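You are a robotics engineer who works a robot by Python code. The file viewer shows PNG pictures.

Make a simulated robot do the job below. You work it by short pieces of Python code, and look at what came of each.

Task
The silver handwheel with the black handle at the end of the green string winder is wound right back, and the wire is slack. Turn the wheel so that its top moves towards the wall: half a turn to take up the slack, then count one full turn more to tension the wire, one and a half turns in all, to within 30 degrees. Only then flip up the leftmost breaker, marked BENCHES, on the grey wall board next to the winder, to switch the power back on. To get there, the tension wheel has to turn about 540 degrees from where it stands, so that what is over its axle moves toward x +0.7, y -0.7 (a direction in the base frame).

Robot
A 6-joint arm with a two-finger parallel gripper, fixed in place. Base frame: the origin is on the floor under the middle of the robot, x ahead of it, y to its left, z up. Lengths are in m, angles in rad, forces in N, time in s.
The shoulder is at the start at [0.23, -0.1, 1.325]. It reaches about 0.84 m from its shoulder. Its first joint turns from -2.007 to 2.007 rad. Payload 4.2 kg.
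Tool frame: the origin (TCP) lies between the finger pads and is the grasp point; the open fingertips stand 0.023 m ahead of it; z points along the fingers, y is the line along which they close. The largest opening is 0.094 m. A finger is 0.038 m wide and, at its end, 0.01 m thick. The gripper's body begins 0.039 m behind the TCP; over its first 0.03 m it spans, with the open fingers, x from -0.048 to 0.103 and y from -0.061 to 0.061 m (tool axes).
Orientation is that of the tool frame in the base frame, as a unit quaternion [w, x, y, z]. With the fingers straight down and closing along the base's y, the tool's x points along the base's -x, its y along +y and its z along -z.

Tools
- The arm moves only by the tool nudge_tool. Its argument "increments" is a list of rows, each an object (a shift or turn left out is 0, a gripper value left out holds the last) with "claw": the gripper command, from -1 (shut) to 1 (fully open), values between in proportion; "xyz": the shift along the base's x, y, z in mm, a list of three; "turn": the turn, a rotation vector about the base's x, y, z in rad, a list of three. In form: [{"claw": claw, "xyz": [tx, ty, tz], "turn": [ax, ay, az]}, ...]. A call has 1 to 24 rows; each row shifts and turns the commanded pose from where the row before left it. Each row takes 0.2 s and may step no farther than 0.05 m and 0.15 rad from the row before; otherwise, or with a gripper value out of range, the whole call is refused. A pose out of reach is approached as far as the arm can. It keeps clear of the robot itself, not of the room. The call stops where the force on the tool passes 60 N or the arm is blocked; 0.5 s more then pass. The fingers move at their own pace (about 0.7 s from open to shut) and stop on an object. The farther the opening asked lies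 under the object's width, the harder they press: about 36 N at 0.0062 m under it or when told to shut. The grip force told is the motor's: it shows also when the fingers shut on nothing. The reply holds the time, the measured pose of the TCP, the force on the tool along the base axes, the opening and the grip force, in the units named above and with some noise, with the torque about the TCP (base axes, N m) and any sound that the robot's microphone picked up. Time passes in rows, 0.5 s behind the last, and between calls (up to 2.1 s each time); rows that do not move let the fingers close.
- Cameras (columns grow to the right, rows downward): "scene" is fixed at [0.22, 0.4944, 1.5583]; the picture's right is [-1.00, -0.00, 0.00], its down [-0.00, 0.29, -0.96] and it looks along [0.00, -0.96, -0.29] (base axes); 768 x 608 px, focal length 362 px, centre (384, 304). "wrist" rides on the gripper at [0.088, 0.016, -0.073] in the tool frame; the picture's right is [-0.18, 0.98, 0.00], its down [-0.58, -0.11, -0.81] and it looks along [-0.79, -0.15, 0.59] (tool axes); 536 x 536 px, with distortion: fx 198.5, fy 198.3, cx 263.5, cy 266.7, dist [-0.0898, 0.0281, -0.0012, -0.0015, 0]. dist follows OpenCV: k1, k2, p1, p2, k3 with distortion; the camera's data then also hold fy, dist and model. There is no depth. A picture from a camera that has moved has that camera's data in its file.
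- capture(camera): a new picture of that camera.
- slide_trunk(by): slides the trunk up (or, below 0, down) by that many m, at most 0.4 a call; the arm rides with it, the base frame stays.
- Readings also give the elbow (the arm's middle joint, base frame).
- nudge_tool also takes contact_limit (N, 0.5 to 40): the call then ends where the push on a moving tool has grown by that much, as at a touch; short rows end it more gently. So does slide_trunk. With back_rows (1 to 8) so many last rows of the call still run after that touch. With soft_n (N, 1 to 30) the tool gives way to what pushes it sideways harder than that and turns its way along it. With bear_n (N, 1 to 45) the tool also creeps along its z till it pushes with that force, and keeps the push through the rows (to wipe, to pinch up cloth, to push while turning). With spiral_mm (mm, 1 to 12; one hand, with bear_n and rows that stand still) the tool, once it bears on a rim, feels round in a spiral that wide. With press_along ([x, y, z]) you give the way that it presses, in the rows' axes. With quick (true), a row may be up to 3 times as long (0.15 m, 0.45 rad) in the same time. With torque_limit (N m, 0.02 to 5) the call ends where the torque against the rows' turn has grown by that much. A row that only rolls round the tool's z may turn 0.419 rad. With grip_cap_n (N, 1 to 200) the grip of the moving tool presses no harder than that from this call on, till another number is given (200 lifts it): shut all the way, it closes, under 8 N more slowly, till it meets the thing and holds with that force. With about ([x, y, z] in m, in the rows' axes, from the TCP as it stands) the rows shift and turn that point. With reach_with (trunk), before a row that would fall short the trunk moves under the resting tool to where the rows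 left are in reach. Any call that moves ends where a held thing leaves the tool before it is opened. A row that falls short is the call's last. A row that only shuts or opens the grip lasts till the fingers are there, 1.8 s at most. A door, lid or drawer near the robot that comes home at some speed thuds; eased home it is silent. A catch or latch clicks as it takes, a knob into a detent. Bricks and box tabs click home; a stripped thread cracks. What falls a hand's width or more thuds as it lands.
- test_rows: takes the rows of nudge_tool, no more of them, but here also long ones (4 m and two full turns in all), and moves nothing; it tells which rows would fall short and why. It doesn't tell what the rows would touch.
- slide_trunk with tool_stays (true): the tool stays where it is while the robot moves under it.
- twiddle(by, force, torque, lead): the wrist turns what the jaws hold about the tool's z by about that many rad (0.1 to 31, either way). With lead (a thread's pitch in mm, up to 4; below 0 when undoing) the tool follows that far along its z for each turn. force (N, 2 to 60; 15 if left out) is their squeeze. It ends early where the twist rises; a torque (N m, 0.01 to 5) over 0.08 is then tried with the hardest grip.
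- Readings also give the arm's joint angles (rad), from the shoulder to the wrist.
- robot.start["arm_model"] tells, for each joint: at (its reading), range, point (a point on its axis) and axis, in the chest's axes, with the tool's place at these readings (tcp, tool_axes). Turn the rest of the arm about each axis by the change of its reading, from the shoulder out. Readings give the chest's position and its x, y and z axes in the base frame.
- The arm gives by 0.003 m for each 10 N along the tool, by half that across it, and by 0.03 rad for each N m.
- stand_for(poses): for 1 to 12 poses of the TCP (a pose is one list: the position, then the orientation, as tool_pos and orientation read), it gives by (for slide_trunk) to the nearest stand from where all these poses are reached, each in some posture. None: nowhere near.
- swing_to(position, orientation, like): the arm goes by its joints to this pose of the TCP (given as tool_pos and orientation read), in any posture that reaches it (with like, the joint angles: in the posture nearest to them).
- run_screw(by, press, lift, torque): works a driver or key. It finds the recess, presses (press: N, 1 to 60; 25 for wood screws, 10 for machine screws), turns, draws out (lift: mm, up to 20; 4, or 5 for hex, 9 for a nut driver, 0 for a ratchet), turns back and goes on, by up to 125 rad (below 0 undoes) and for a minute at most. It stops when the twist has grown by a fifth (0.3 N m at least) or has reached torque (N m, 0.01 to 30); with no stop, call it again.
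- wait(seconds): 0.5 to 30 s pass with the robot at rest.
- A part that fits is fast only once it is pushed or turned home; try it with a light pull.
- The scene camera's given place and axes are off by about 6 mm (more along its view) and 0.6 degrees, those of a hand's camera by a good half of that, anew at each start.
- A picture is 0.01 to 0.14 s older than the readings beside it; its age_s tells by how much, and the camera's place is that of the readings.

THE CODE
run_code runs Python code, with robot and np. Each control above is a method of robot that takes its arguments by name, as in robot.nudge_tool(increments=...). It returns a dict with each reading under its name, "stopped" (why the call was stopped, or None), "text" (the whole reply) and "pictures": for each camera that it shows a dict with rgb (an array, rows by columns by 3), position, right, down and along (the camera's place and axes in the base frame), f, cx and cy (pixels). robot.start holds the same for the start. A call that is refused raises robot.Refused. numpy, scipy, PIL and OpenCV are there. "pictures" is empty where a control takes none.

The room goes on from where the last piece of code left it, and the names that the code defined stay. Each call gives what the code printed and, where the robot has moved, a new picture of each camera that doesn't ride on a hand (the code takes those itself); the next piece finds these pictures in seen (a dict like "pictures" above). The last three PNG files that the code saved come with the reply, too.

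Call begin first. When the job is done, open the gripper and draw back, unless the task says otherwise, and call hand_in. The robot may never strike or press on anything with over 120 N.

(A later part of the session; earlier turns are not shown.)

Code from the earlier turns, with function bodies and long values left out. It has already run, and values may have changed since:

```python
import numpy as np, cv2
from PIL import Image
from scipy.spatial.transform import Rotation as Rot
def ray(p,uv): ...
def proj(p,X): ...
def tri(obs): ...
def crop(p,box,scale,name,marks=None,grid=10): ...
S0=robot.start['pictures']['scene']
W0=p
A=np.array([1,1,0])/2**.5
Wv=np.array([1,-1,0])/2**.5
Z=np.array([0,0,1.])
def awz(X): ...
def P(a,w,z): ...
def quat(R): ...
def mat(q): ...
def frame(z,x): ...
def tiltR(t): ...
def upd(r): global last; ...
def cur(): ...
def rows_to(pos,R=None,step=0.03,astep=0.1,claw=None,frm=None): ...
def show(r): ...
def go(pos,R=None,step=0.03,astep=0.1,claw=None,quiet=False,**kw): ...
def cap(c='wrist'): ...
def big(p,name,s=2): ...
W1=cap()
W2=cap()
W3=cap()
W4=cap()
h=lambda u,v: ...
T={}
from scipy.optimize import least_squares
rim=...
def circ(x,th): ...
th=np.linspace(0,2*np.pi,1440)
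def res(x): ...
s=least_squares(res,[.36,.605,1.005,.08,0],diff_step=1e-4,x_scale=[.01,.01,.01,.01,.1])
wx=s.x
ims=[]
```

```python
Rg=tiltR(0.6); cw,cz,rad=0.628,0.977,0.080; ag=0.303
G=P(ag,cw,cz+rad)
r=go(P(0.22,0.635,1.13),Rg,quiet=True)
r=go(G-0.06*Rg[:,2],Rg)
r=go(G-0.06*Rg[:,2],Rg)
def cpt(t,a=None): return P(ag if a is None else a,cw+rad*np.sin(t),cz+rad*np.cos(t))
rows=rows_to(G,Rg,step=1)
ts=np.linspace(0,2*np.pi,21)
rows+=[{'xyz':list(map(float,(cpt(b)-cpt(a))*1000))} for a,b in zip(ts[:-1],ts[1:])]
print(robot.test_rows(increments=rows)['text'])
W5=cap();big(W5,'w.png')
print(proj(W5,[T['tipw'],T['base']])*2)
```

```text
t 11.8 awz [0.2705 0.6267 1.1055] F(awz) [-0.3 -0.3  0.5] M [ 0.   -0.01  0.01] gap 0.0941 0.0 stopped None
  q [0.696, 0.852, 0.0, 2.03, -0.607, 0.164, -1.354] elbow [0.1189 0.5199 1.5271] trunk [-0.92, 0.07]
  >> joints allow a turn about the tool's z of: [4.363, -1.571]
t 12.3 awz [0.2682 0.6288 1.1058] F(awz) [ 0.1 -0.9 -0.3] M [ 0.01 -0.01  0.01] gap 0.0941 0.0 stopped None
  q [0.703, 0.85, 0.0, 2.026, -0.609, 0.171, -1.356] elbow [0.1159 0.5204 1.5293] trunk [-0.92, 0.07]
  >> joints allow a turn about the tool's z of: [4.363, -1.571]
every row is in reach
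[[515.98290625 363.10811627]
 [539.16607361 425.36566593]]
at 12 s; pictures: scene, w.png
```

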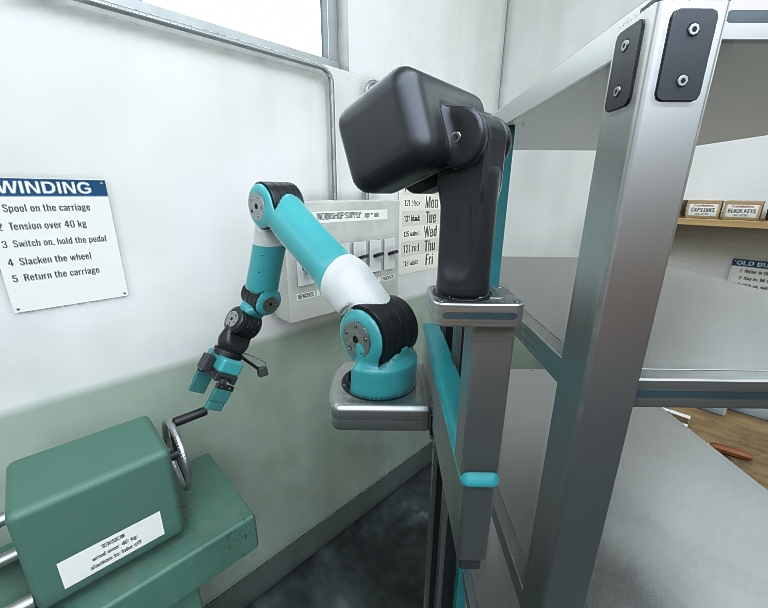

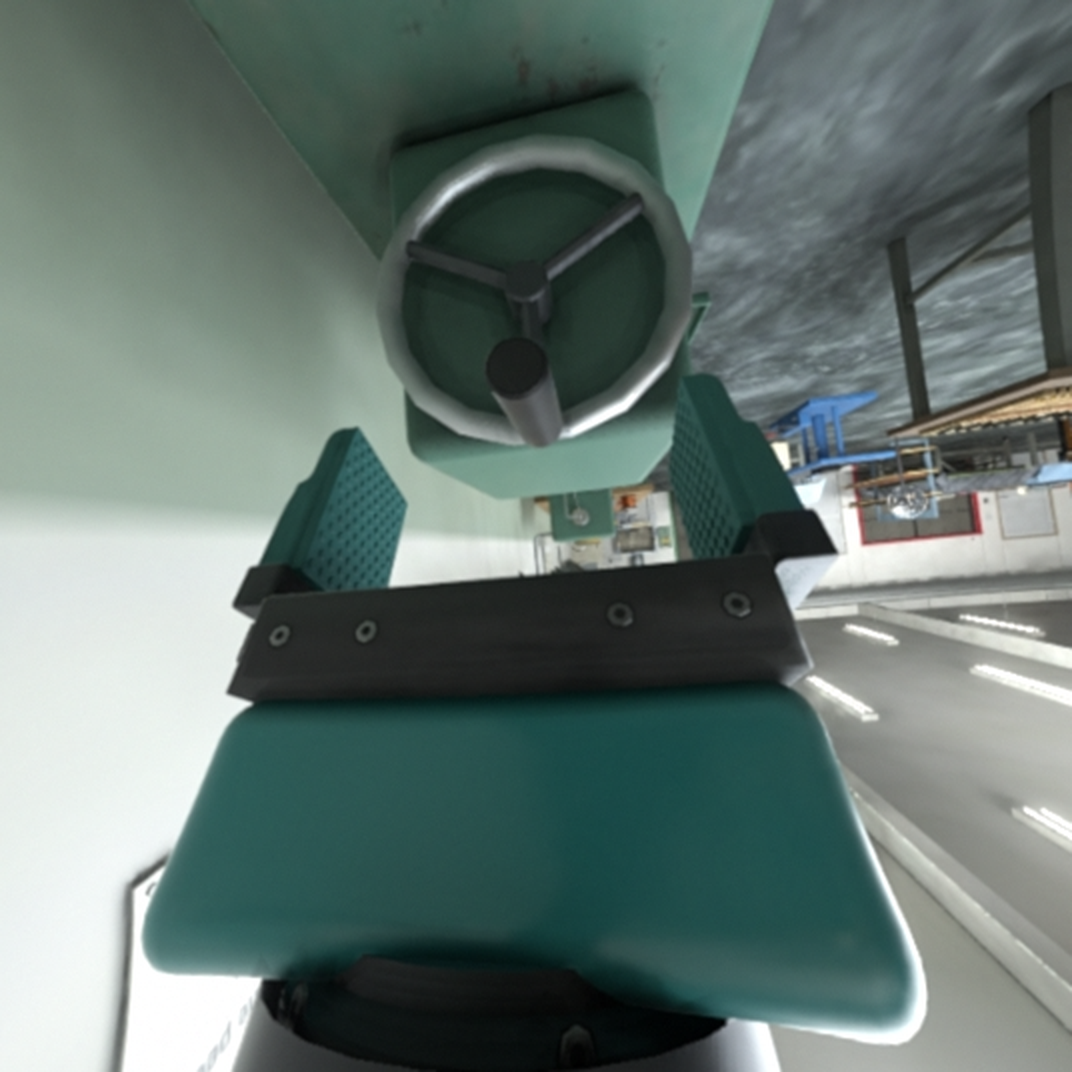

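```python
r=go(G,Rg,step=0.01,contact_limit=8)
r=upd(robot.wait(seconds=0.5));show(r)
W6=cap();big(W6,'w.png')
X,e=tri([(W1,h(158,19)),(W2,h(485,308)),(W4,h(636,497)),(W5,h(517,368))]);print(awz(X),e)
X,e=tri([(W1,h(291,66)),(W3,h(421,459)),(W4,h(613,451)),(W5,h(526,279))]);print(awz(X),e)
crop(cap('scene'),(130,340,290,520),5,'s.png',grid=20);
```

```text
t 15.1 awz [0.3027 0.6273 1.0592] F(awz) [0.8 0.1 0.4] M [ 0.03 -0.    0.02] gap 0.0941 0.1 stopped None
  q [0.614, 0.986, 0.0, 1.958, -0.592, 0.063, -1.316] elbow [0.146  0.5402 1.4862] trunk [-0.92, 0.07]
  >> joints allow a turn about the tool's z of: [4.189, -1.571]
t 15.6 awz [0.3024 0.6271 1.0593] F(awz) [ 0.1  0.3 -0.1] M [-0.    0.01 -0.04] gap 0.0941 0.2 stopped None
  q [0.616, 0.986, 0.0, 1.958, -0.592, 0.063, -1.316] elbow [0.146  0.5402 1.4862] trunk [-0.92, 0.07]
  >> mean force: [-0.11, -0.05, 0.06]
[0.2775 0.6283 1.0569] [0.0010576195455281761, 0.0013646897403040085, 0.00023844183148530182, 0.0008215832799165691]
[0.3484 0.6276 0.9769] [0.0012209921089843879, 0.0005750060083496316, 0.0009415839348694317, 0.0002291050951687488]
at 16 s; pictures: scene, w.png, s.png
```

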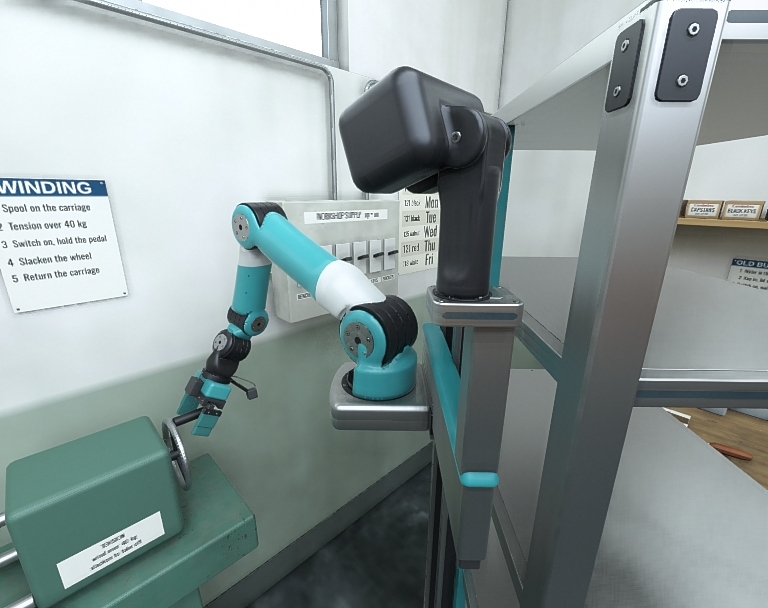

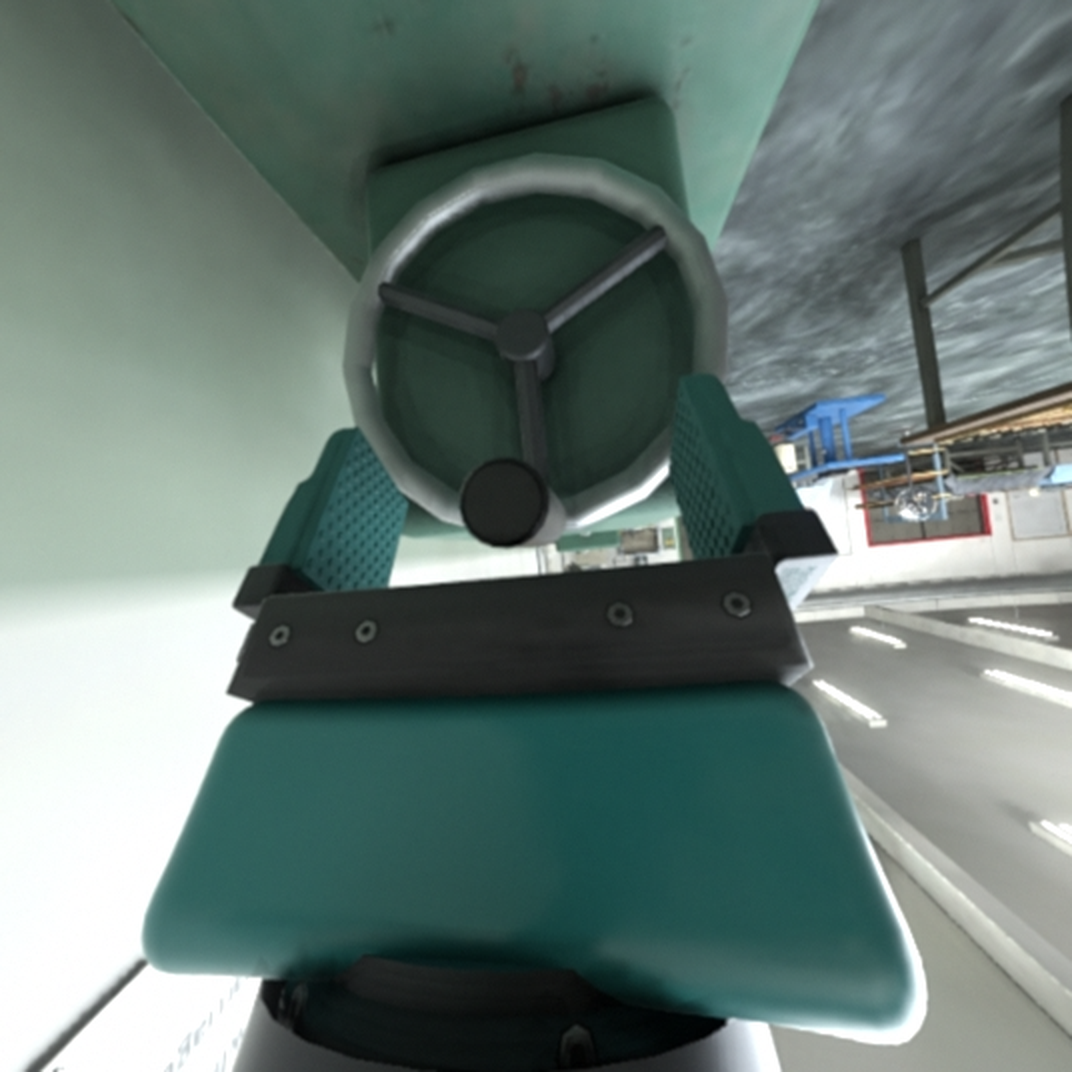

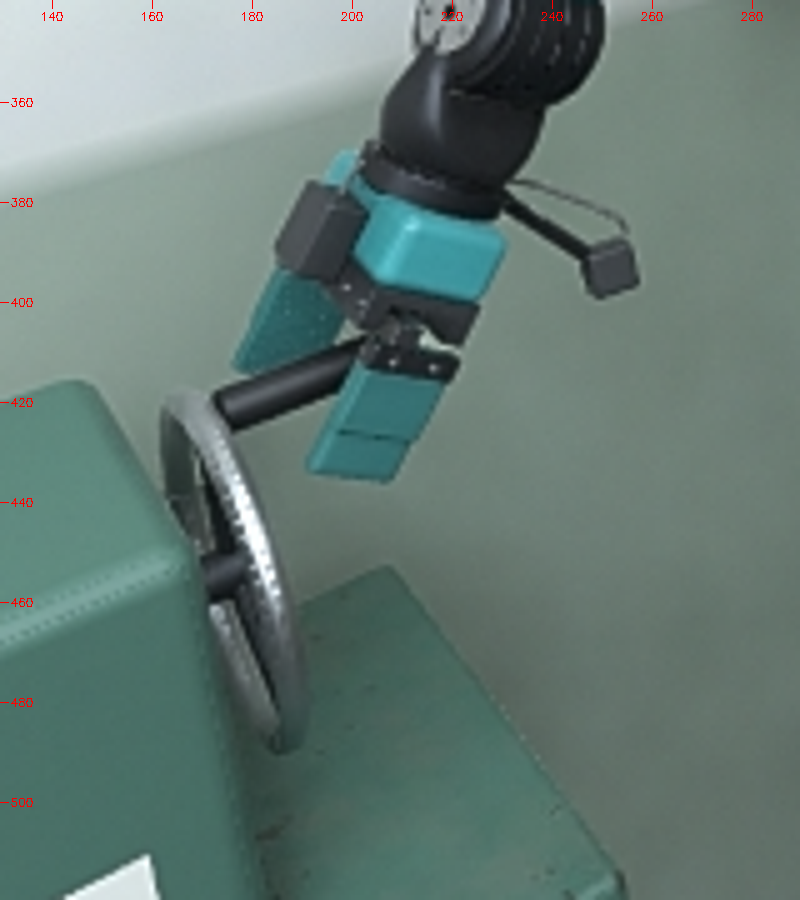

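```python
r=go(G,Rg,quiet=True)
r=upd(robot.nudge_tool(increments=[{'claw':-1}],grip_cap_n=30))
r=upd(robot.wait(seconds=0.5));show(r)
G0=np.array(r['tool_pos']); W7=cap();big(W7,'w7.png')
ang=0.0; log=[]
def crank(deg,stepdeg=5,**kw):
    global ang
    n=int(np.ceil(abs(deg)/stepdeg)); ts=np.radians(np.linspace(ang,ang+deg,n+1))
    p0,R0=cur()
    rows=[{'xyz':list(map(float,(cpt(b)-cpt(a))*1000))} for a,b in zip(ts[:-1],ts[1:])]
    rows+=[{},{},{}]
    r=upd(robot.nudge_tool(increments=rows,**kw))
    q=awz(r['tool_pos']); m=np.degrees(np.arctan2(q[1]-cw,q[2]-cz)); m+=360*np.round((ang+deg-m)/360)
    ang=ang+deg if not r['stopped'] else m
    t=np.radians(m); F=awz(r['force'])
    print('ang %.1f meas %.1f rad %.4f a %.4f | Ft %.1f Fr %.1f Fa %.1f'%(ang,m,np.hypot(q[1]-cw,q[2]-cz),q[0],F[1]*np.cos(t)-F[2]*np.sin(t),F[1]*np.sin(t)+F[2]*np.cos(t),F[0]))
    show(r); log.append((ang,q,F))
    return r
if 0.010<r['finger_gap']<0.025:
    r=crank(30,stepdeg=3,contact_limit=25)
big(cap(),'w.png')
```

```text
t 19.3 awz [0.3024 0.6294 1.056 ] F(awz) [ 0.6 -1.6 -0.1] M [-0.18  0.11 -0.22] gap 0.0217 28.8 stopped None
  q [0.616, 0.995, 0.0, 1.943, -0.592, 0.079, -1.314] elbow [0.1437 0.5418 1.483 ] trunk [-0.92, 0.07]
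  >> mean force: [-0.04, 0.63, 0.12]
ang 30.0 meas 28.3 rad 0.0786 a 0.3029 | Ft -8.2 Fr 0.7 Fa 2.3
t 22.1 awz [0.3029 0.6653 1.0462] F(awz) [ 2.3 -6.9  4.5] M [ 0.15 -0.02 -0.09] gap 0.0217 28.5 stopped None
  q [0.632, 1.059, 0.0, 1.78, -0.602, 0.175, -1.267] elbow [0.1409 0.5527 1.4655] trunk [-0.92, 0.07]
  >> mean force: [-3.78, 6.72, 4.62]
  >> joints allow a turn about the tool's z of: [4.189, -1.745]
at 22 s; pictures: scene, w7.png, w.png
```

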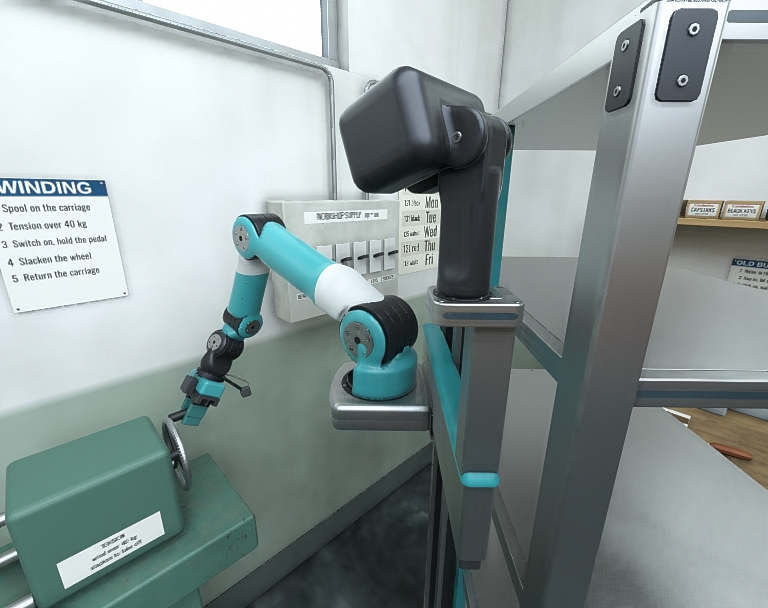

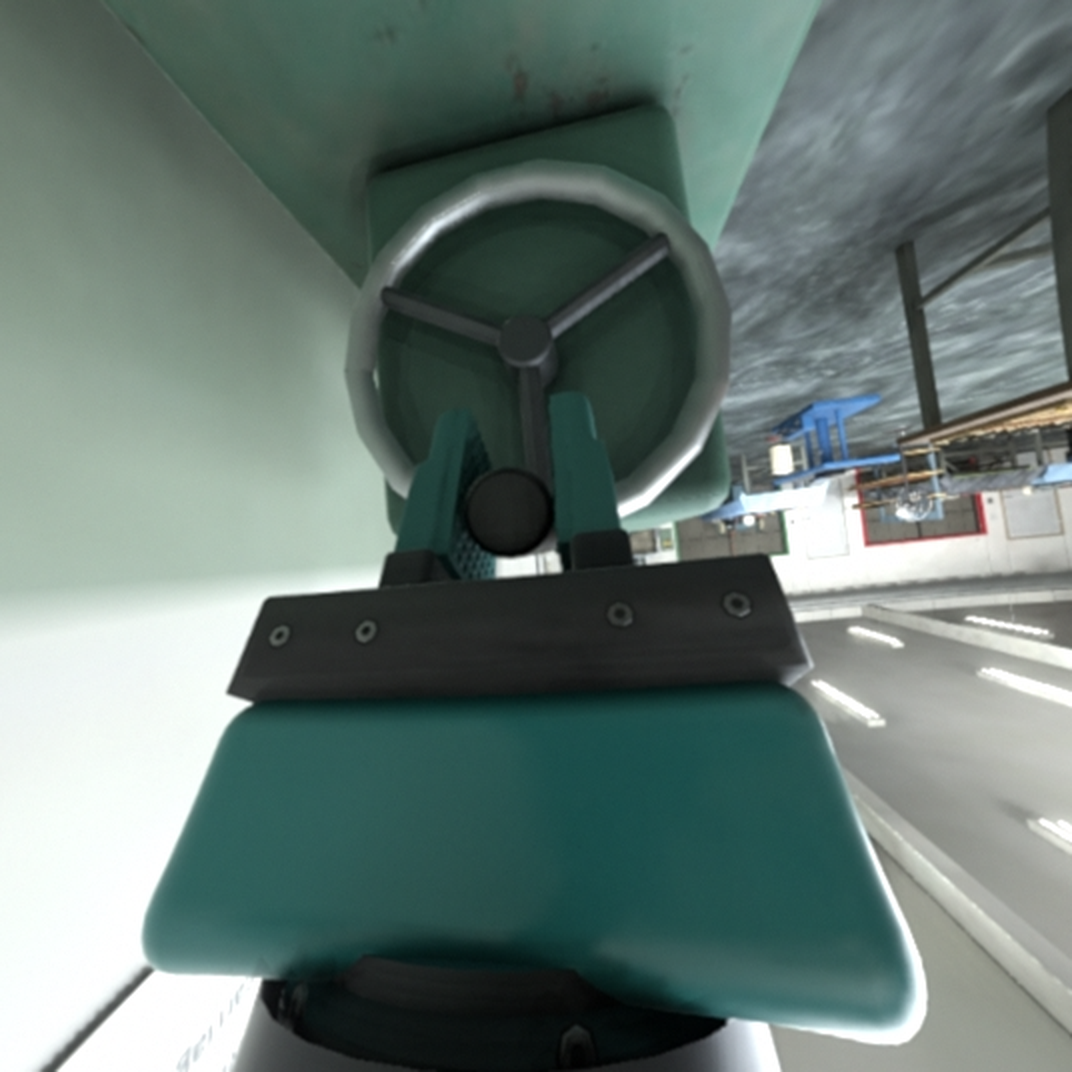

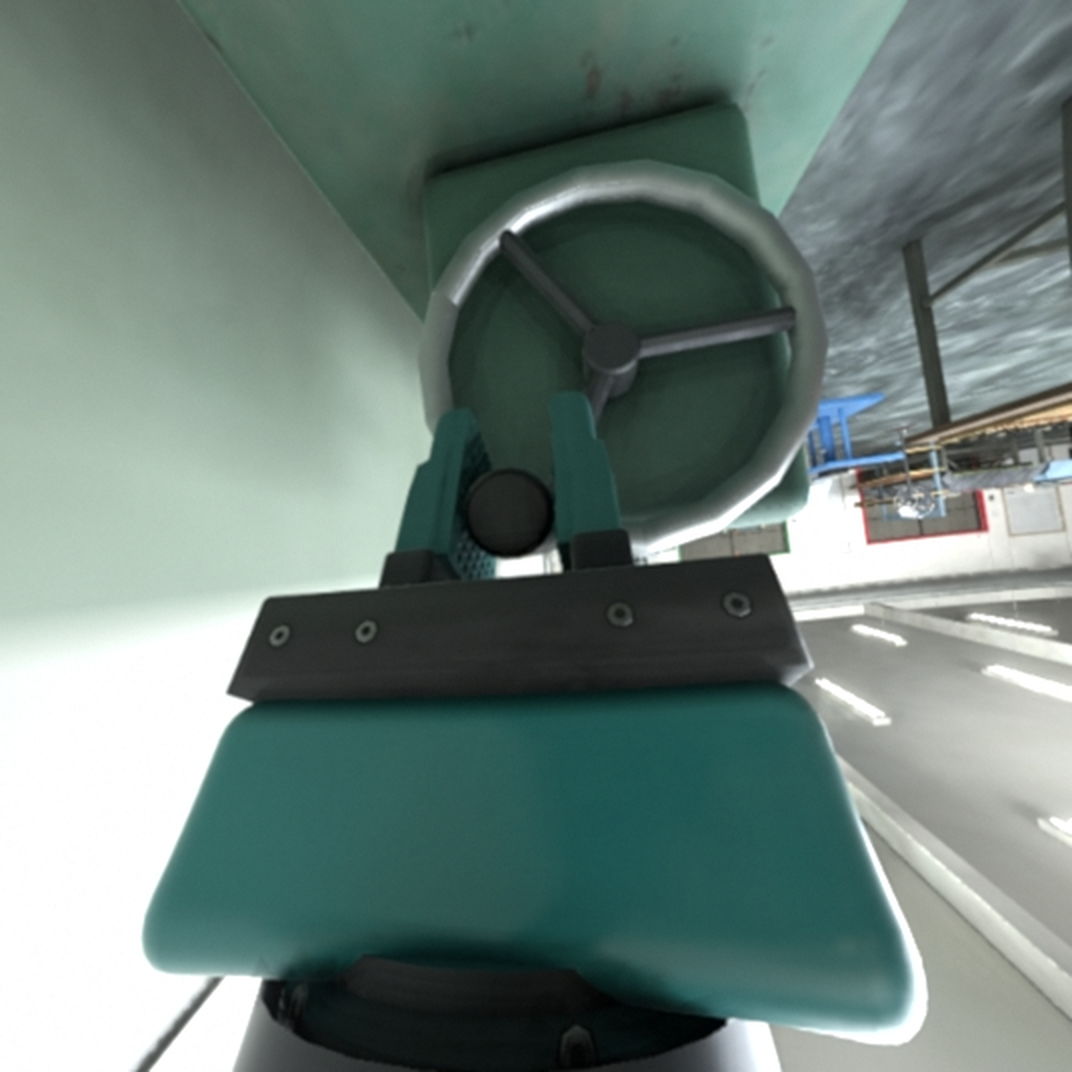

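```python
ims=[]
def ok(r): return not r['stopped'] and np.linalg.norm(r['force'])<28 and r['finger_gap']>0.018
for k in range(5):
    r=crank(30,stepdeg=3,contact_limit=25)
    ims.append(cap()['rgb'][:400])
    if not ok(r): break
while len(ims)<6: ims.append(ims[-1]*0)
Image.fromarray(np.vstack([np.hstack(ims[:3]),np.hstack(ims[3:])])).save('w.png')
crop(cap('scene'),(130,380,290,560),5,'s.png',grid=20);
```

```text
ang 60.0 meas 59.5 rad 0.0778 a 0.3023 | Ft -7.1 Fr -4.9 Fa -0.1
t 24.9 awz [0.3023 0.695  1.0165] F(awz) [-0.1 -7.8  3.6] M [0.06 0.04 0.1 ] gap 0.0216 28.8 stopped None
  q [0.642, 1.173, 0.0, 1.613, -0.607, 0.223, -1.244] elbow [0.1435 0.5667 1.4277] trunk [-0.92, 0.07]
  >> mean force: [-5.35, 5.08, 3.73]
  >> joints allow a turn about the tool's z of: [4.189, -1.745]
ang 90.0 meas 89.1 rad 0.0811 a 0.3024 | Ft -7.0 Fr -3.9 Fa 0.4
t 27.7 awz [0.3024 0.7091 0.9783] F(awz) [ 0.4 -4.   6.9] M [ 0.01 -0.01 -0.03] gap 0.0216 28.4 stopped None
  q [0.646, 1.288, 0.0, 1.489, -0.609, 0.229, -1.244] elbow [0.1412 0.5776 1.3864] trunk [-0.92, 0.07]
  >> mean force: [-2.05, 3.07, 6.81]
  >> joints allow a turn about the tool's z of: [4.189, -1.745]
ang 120.0 meas 116.7 rad 0.0848 a 0.3021 | Ft -8.6 Fr 11.6 Fa 1.3
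t 30.5 awz [0.3021 0.7038 0.9389] F(awz) [ 1.3 14.2  2.5] M [0.26 0.04 0.03] gap 0.0216 28.5 stopped None
  q [0.644, 1.388, 0.0, 1.426, -0.606, 0.195, -1.267] elbow [0.1432 0.582  1.3511] trunk [-0.92, 0.07]
  >> mean force: [11.29, -8.01, 1.96]
  >> joints allow a turn about the tool's z of: [4.189, -1.571]
ang 145.7 meas 145.7 rad 0.0927 a 0.3021 | Ft 3.8 Fr 1.6 Fa -1.6
t 33.2 awz [0.3021 0.6802 0.9004] F(awz) [-1.6 -2.3 -3.5] M [-0.25  0.04  0.02] gap 0.0213 27.1 stopped stopped in row 11: the force on the tool changed by as much as was asked; the commanded pose now lies on the row's line, as far along as the tool got
  q [0.635, 1.461, 0.0, 1.436, -0.593, 0.124, -1.306] elbow [0.1477 0.5796 1.3274] trunk [-0.92, 0.07]
  >> joints allow a turn about the tool's z of: [4.189, -1.571]
  >> stopped in row 11: the force on the tool changed by as much as was asked; the commanded pose now lies on the row's line, as far along as the tool got
at 33 s; pictures: scene, w.png, s.png
```

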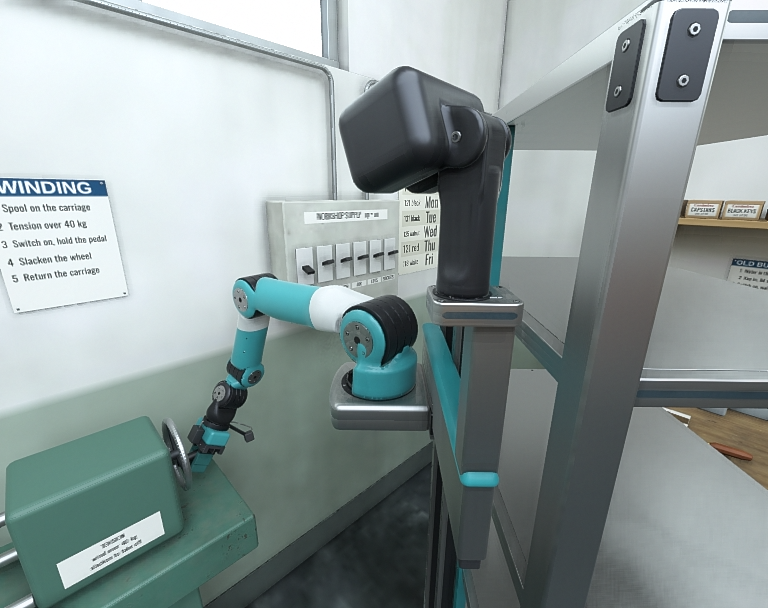

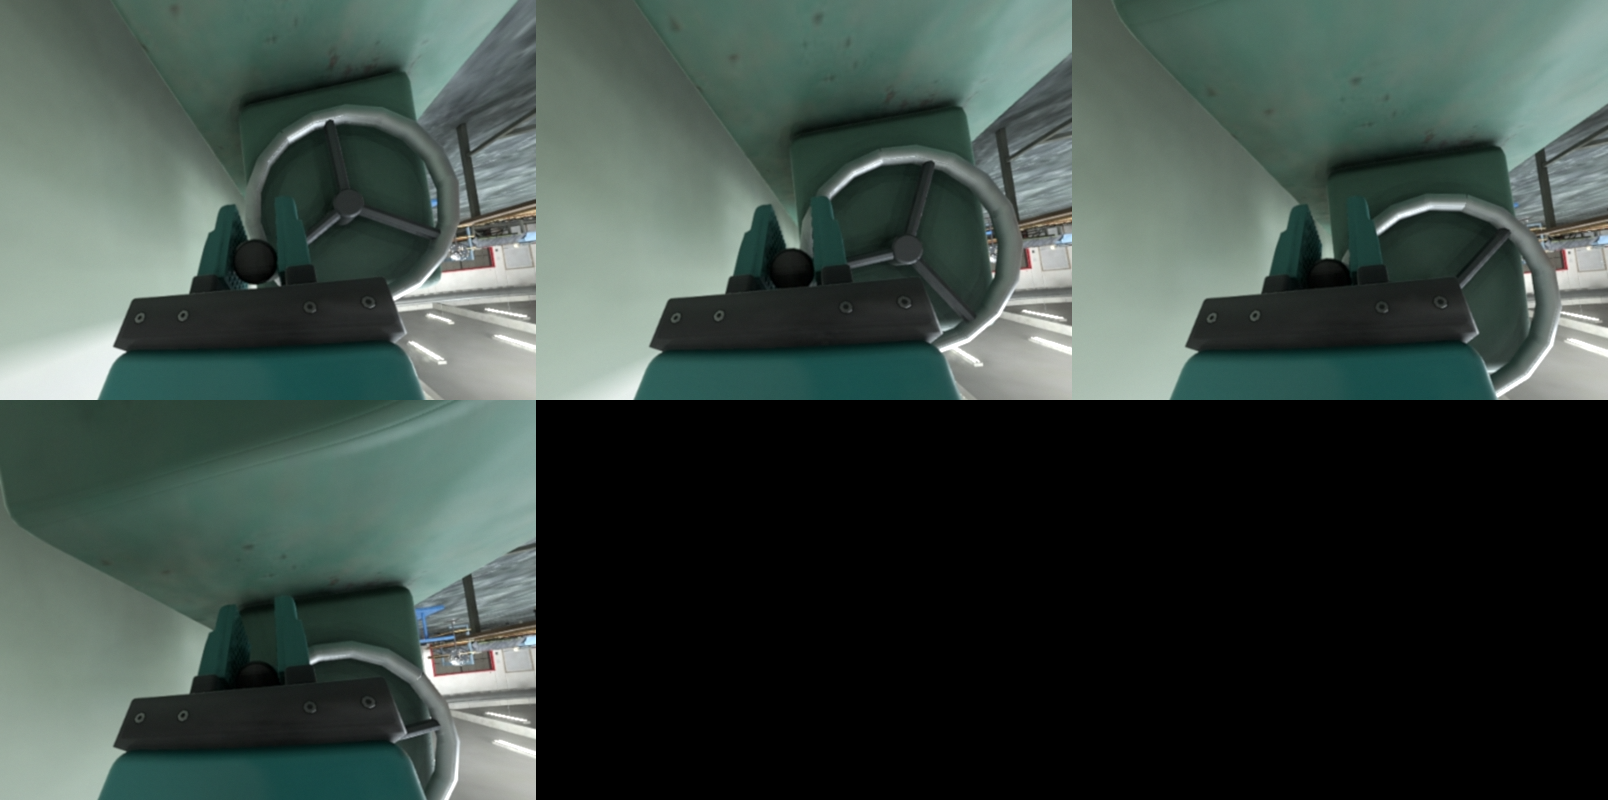

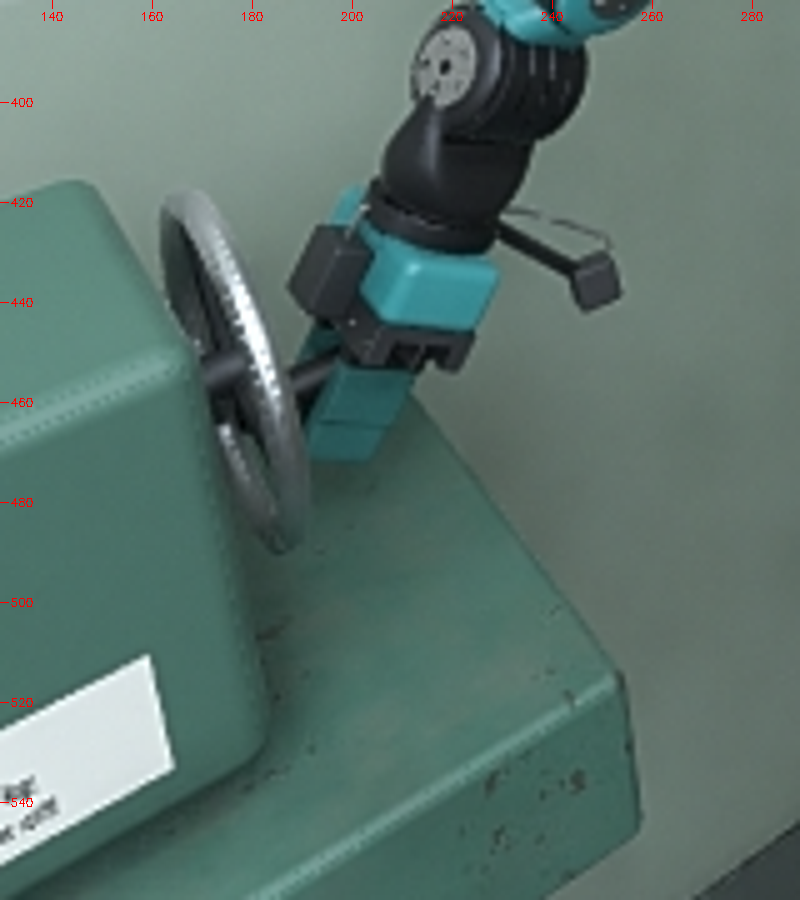

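```python
def clawv(g): return float(np.clip(2*g/0.094-1,-1,1))
r=upd(robot.nudge_tool(increments=[{'claw':clawv(0.040)},{},{}]));show(r)
r=go(cpt(np.radians(139.5)),Rg,step=0.005,contact_limit=8)
r=upd(robot.wait(seconds=0.5));show(r)
def tipangle(p,guess,span=25):
    g=cv2.GaussianBlur(p['rgb'].astype(np.float32).mean(2),(0,0),0.7)
    from scipy.ndimage import map_coordinates
    ph=np.linspace(0,2*np.pi,48,endpoint=False); ring=np.outer(np.sin(ph),Wv)+np.outer(np.cos(ph),Z)
    best=None
    for t in np.arange(guess-span,guess+span,0.5):
      for dr in (-0.002,-0.001,0,0.001,0.002):
        tt=np.radians(t);c=P(0.2775,cw+(rad+dr)*np.sin(tt),cz+(rad+dr)*np.cos(tt))
        uv=proj(p,np.vstack([c+0.0095*ring,c+0.0125*ring]))
        v=np.log(map_coordinates(g,[uv[:,1],uv[:,0]],order=1,mode='nearest')+5)
        s=np.mean(np.clip(v[48:]-v[:48],-0.5,0.7))
        if best is None or s>best[0]: best=(s,t,dr,uv[:48:4])
    return best
def overlay(p,t):
    pts=[P(0.350,cw+rr*np.sin(np.radians(t+k*120)),cz+rr*np.cos(np.radians(t+k*120))) for k in range(3) for rr in np.linspace(0,0.07,6)]
    return proj(p,np.array(pts))
p=cap();b=tipangle(p,140);print(b[:3])
crop(p,(130,100,430,400),3,'w.png',marks=np.vstack([b[3],overlay(p,b[1])]),grid=50);
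for nm,pp,gs in [('W7',W7,0),('W6',W6,0),('W5',W5,0)]: print(nm,tipangle(pp,gs)[:3])
```

```text
t 35.0 awz [0.3019 0.6804 0.9003] F(awz) [-0.6 -0.1 -1. ] M [-0.01  0.01 -0.01] gap 0.0403 0.1 stopped None
  q [0.634, 1.463, 0.0, 1.436, -0.593, 0.124, -1.306] elbow [0.1443 0.5789 1.3272] trunk [-0.921, 0.069]
  >> mean force: [-0.2, 0.27, -0.08]
  >> joints allow a turn about the tool's z of: [4.189, -1.571]
t 36.3 awz [0.3038 0.6804 0.9184] F(awz) [ 0.2  0.8 -1.4] M [-0.    0.01 -0.03] gap 0.0403 0.1 stopped None
  q [0.634, 1.41, 0.0, 1.485, -0.597, 0.119, -1.307] elbow [0.1438 0.58   1.3422] trunk [-0.921, 0.069]
  >> joints allow a turn about the tool's z of: [4.189, -1.571]
t 36.8 awz [0.3037 0.6804 0.9183] F(awz) [ 0.5 -0.4  0.2] M [ 0.   -0.01  0.01] gap 0.0403 0.1 stopped None
  q [0.634, 1.41, 0.0, 1.485, -0.597, 0.119, -1.307] elbow [0.1438 0.58   1.3422] trunk [-0.921, 0.069]
  >> mean force: [0.19, -0.01, 0.23]
(np.float32(0.60151386), np.float64(140.0), 0.001)
W7 (np.float32(0.5010682), np.float64(1.0), -0.001)
W6 (np.float32(0.5853215), np.float64(-0.5), 0)
W5 (np.float32(0.41333356), np.float64(0.5), 0)
at 37 s; pictures: scene, w.png
```

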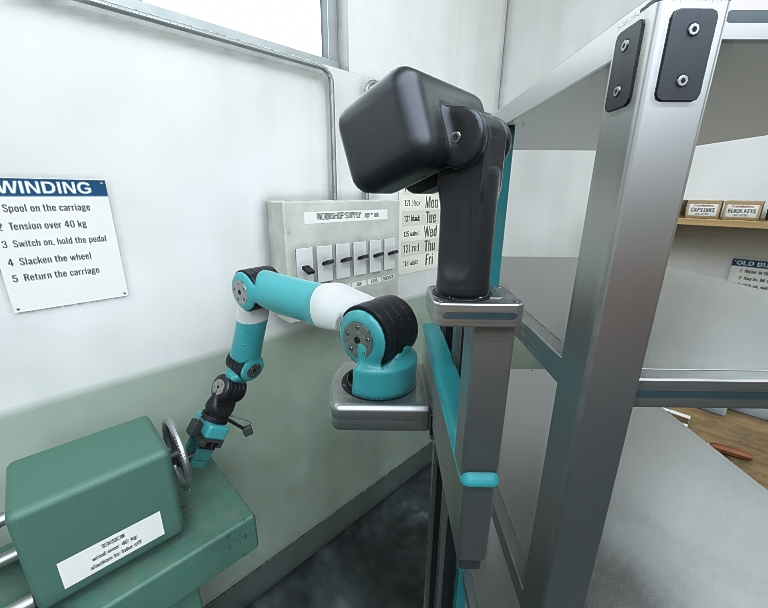

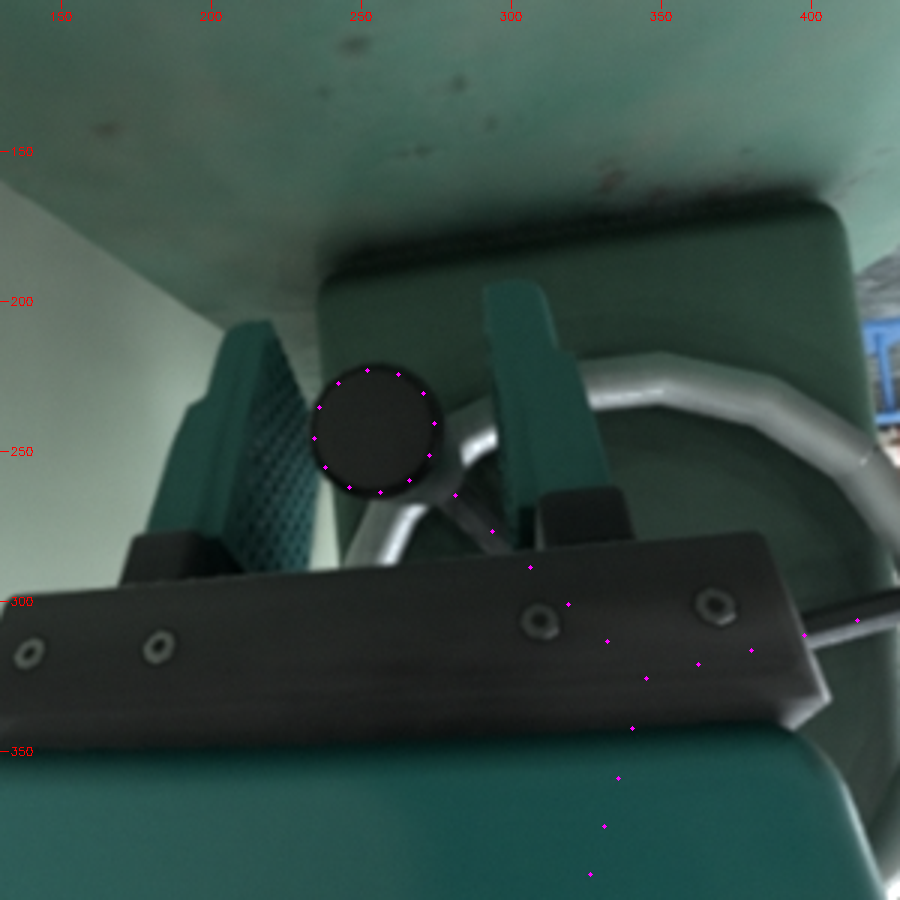

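```python
def Rphi(deg): return Rot.from_rotvec(A*np.radians(deg)).as_matrix()@Rg
def stroke_rows(t0,d,stepdeg=3.5):
    n=int(np.ceil(abs(d)/stepdeg)); ts=np.radians(np.linspace(t0,t0+d,n+1))
    return [{'xyz':list(map(float,(cpt(b)-cpt(a))*1000)),'turn':list(map(float,A*(b-a)))} for a,b in zip(ts[:-1],ts[1:])]
plan=[(140,-25),(190,-25),(240,-20),(290,-20),(340,-25),(390,-35),(440,-35),(490,-30)]
for t0,f0 in plan:
    rows=rows_to(cpt(np.radians(t0)),Rphi(f0),step=1,astep=2)+stroke_rows(t0,50,10)
    print(t0,f0,robot.test_rows(increments=rows)['text'])
def report(r):
    q=awz(r['tool_pos']); t=np.arctan2(q[1]-cw,q[2]-cz); F=awz(r['force'])
    print('  tcp ang %.1f rad %.4f a %.4f | Ft %.1f Fr %.1f Fa %.1f | M %s gap %.4f/%.0f q %s'%(np.degrees(t)%360,np.hypot(q[1]-cw,q[2]-cz),q[0],F[1]*np.cos(t)-F[2]*np.sin(t),F[1]*np.sin(t)+F[2]*np.cos(t),F[0],awz(r['moment']).round(2),r['finger_gap'],r['finger_force'],r['joint angles']),r['stopped'] or '')
    for l in r['text'].split('\n'):
        if not l.startswith(('clock','tool_pos','orientation','force:','moment','finger_','joint','elbow','trunk travel','chest','mean force')): print('  >>',l)
wheel=140.0; hist=[0,wheel]
def stroke(d,f0):
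    global wheel
    r=go(cpt(np.radians(wheel)),Rphi(f0),step=0.01,astep=0.09,quiet=True,contact_limit=10)
    if r['stopped']: report(r); return False,cap()
    r=go(cpt(np.radians(wheel)),Rphi(f0),quiet=True)
    r=upd(robot.nudge_tool(increments=[{'claw':-1}],grip_cap_n=200))
    r=upd(robot.wait(seconds=0.5));print('gripped');report(r)
    if not 0.018<r['finger_gap']<0.025: return False,cap()
    r=upd(robot.nudge_tool(increments=stroke_rows(wheel,d)+[{},{},{}],contact_limit=30));print('turned');report(r)
    good=not r['stopped']
    q=awz(r['tool_pos']); m=np.degrees(np.arctan2(q[1]-cw,q[2]-cz)); m+=360*np.round((wheel+d-m)/360)
    b1=tipangle(cap(),m,15)
    r=upd(robot.nudge_tool(increments=[{'claw':clawv(0.040)},{},{}]))
    p=cap(); b=tipangle(p,m,20); print('held %.1f released %.1f (score %.2f dr %.3f)'%(b1[1],b[1],b[0],b[2]))
    wheel=float(b[1]); hist.append(wheel)
    return good and b[0]>0.3,crop(p,(100,70,460,400),2,None,marks=np.vstack([b[3],overlay(p,b[1])]),grid=0)
g,im=stroke(50,-25); Image.fromarray(im if isinstance(im,np.ndarray) else im['rgb']).save('w.png')
```

```text
140 -25 every row is in reach
190 -25 every row is in reach
240 -20 every row is in reach
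290 -20 every row is in reach
340 -25 every row is in reach
390 -35 every row is in reach
440 -35 every row is in reach
490 -30 every row is in reach
gripped
  tcp ang 139.0 rad 0.0810 a 0.3033 | Ft -2.0 Fr 1.0 Fa -2.6 | M [-0.06 -0.06  0.12] gap 0.0214/36 q [0.609, 1.415, 0.0, 1.691, -0.578, -0.429, -1.651] 
turned
  tcp ang 191.3 rad 0.0803 a 0.3017 | Ft -3.2 Fr -0.4 Fa -3.2 | M [-0.15 -0.13  0.26] gap 0.0214/36 q [0.648, 1.518, 0.0, 1.396, -0.724, 0.438, -1.052] 
held 188.8 released 189.3 (score 0.55 dr -0.001)
at 45 s; pictures: scene, w.png
```

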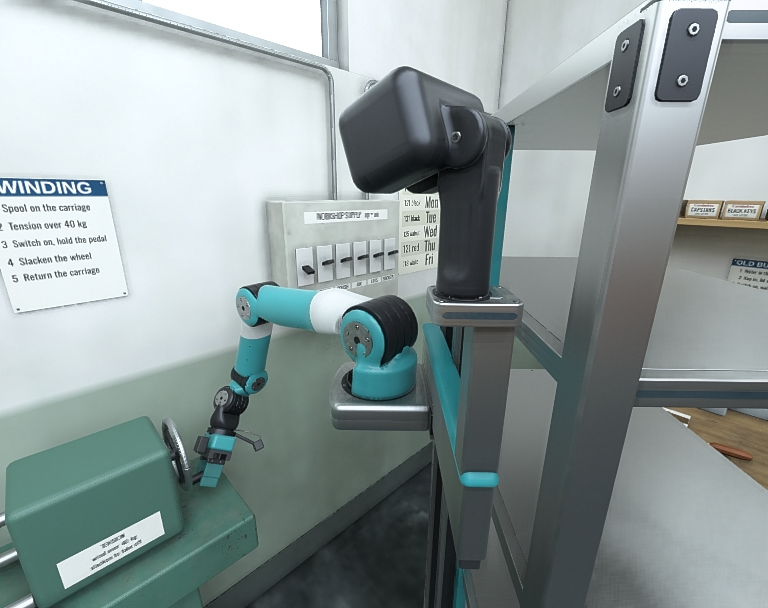

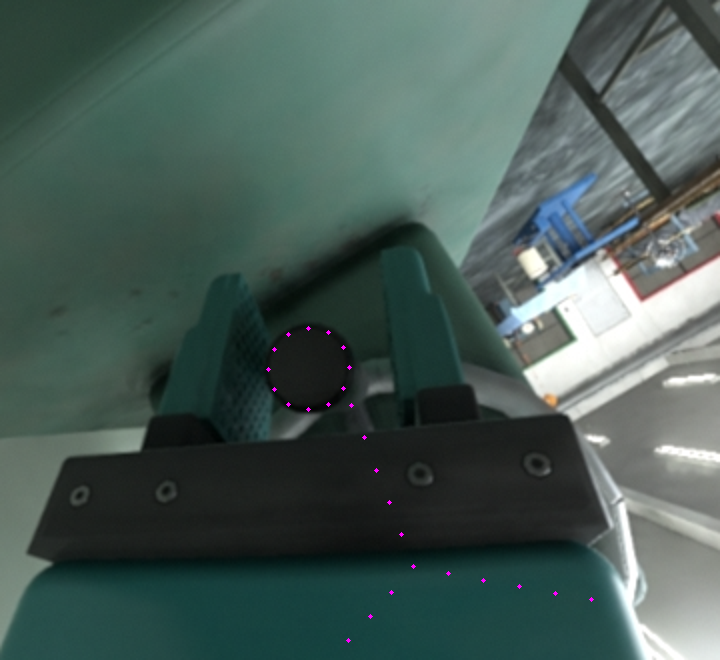

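```python
def run_strokes(L):
    ims=[]
    for tgt,f0 in L:
        print('--- from',round(wheel,1),'to',tgt)
        g,im=stroke(tgt-wheel,f0)
        ims.append(im if isinstance(im,np.ndarray) else crop(im,(100,70,460,400),2,None,grid=0))
        if not g or abs(wheel-tgt)>8: print('halt');break
    Image.fromarray(np.hstack(ims)).save('w.png')
run_strokes([(240,-25),(290,-20),(340,-20)])
```

```text
--- from 189.3 to 240
gripped
  tcp ang 188.5 rad 0.0796 a 0.3038 | Ft -2.0 Fr -0.7 Fa 2.5 | M [-0.08 -0.07  0.07] gap 0.0216/36 q [0.585, 1.459, 0.0, 1.855, -0.634, -0.616, -1.763] 
turned
  tcp ang 239.3 rad 0.0808 a 0.3023 | Ft -2.8 Fr 4.4 Fa 0.5 | M [-0.16  0.04  0.04] gap 0.0216/36 q [0.628, 1.374, 0.0, 1.723, -0.698, 0.295, -1.15] 
held 238.3 released 238.3 (score 0.58 dr 0.002)
--- from 238.3 to 290
gripped
  tcp ang 237.0 rad 0.0791 a 0.3030 | Ft 1.0 Fr 1.4 Fa 0.4 | M [-0.1  -0.06 -0.24] gap 0.0218/36 q [0.565, 1.361, 0.0, 2.084, -0.668, -0.656, -1.78] 
turned
  tcp ang 287.4 rad 0.0814 a 0.3024 | Ft -3.5 Fr 11.9 Fa -3.7 | M [-0.01  0.13 -0.09] gap 0.0218/36 q [0.637, 1.225, 0.0, 1.813, -0.756, 0.438, -1.03] 
held 288.9 released 288.9 (score 0.63 dr 0.002)
--- from 288.9 to 340
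gripped
  tcp ang 289.4 rad 0.0796 a 0.3034 | Ft 0.7 Fr -2.2 Fa 0.5 | M [-0.17  0.31  0.14] gap 0.0219/36 q [0.552, 1.157, 0.0, 2.269, -0.656, -0.658, -1.761] 
turned
  tcp ang 338.5 rad 0.0807 a 0.3026 | Ft -6.5 Fr 0.8 Fa -2.1 | M [0.19 0.12 0.27] gap 0.0218/37 q [0.66, 1.138, 0.0, 1.702, -0.826, 0.586, -0.895] 
held 339.0 released 339.0 (score 0.57 dr 0.002)
at 73 s; pictures: scene
```

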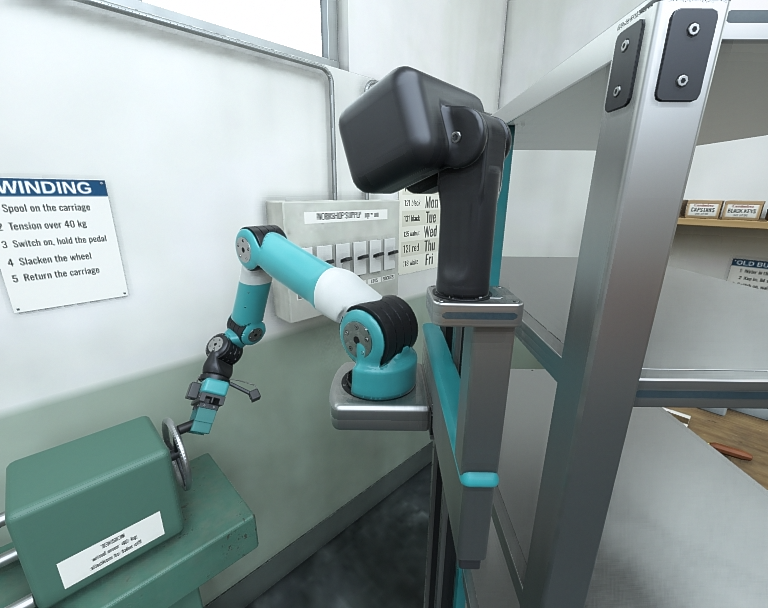

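View /workdir/runs/start0/w.png

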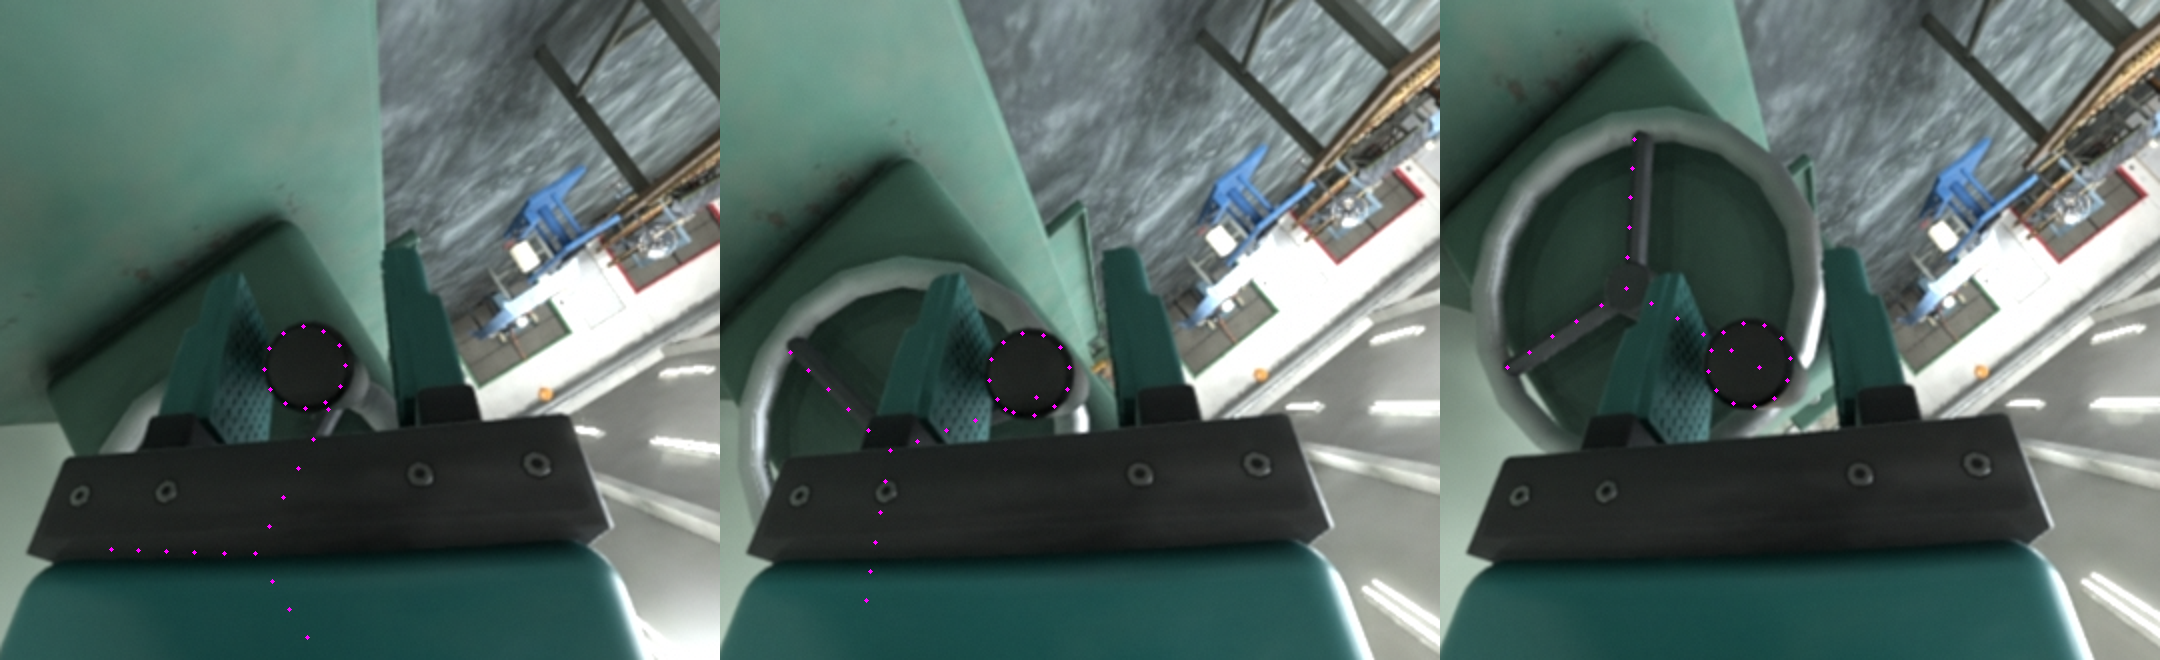

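```python
run_strokes([(390,-28),(440,-35)])
```

```text
--- from 339.0 to 390
gripped
  tcp ang 340.2 rad 0.0790 a 0.3039 | Ft 2.0 Fr 1.7 Fa 1.1 | M [-0.06  0.01 -0.02] gap 0.0216/36 q [0.565, 1.014, 0.0, 2.251, -0.616, -0.623, -1.742] 
turned
  tcp ang 29.6 rad 0.0794 a 0.3042 | Ft -7.7 Fr 1.6 Fa 0.6 | M [ 0.11 -0.14 -0.05] gap 0.0216/36 q [0.672, 1.197, 0.0, 1.475, -0.82, 0.614, -0.887] 
held 389.6 released 389.6 (score 0.54 dr 0.000)
--- from 389.6 to 440
gripped
  tcp ang 30.6 rad 0.0815 a 0.3036 | Ft 0.7 Fr 2.4 Fa -0.1 | M [-0.02 -0.11  0.2 ] gap 0.0216/36 q [0.592, 1.063, 0.0, 2.054, -0.59, -0.59, -1.747] 
turned
  tcp ang 78.8 rad 0.0795 a 0.3036 | Ft -5.2 Fr -5.5 Fa 0.6 | M [0.04 0.   0.17] gap 0.0216/36 q [0.67, 1.344, 0.0, 1.29, -0.756, 0.55, -0.976] 
held 438.8 released 438.8 (score 0.56 dr -0.001)
at 93 s; pictures: scene, w.png
```

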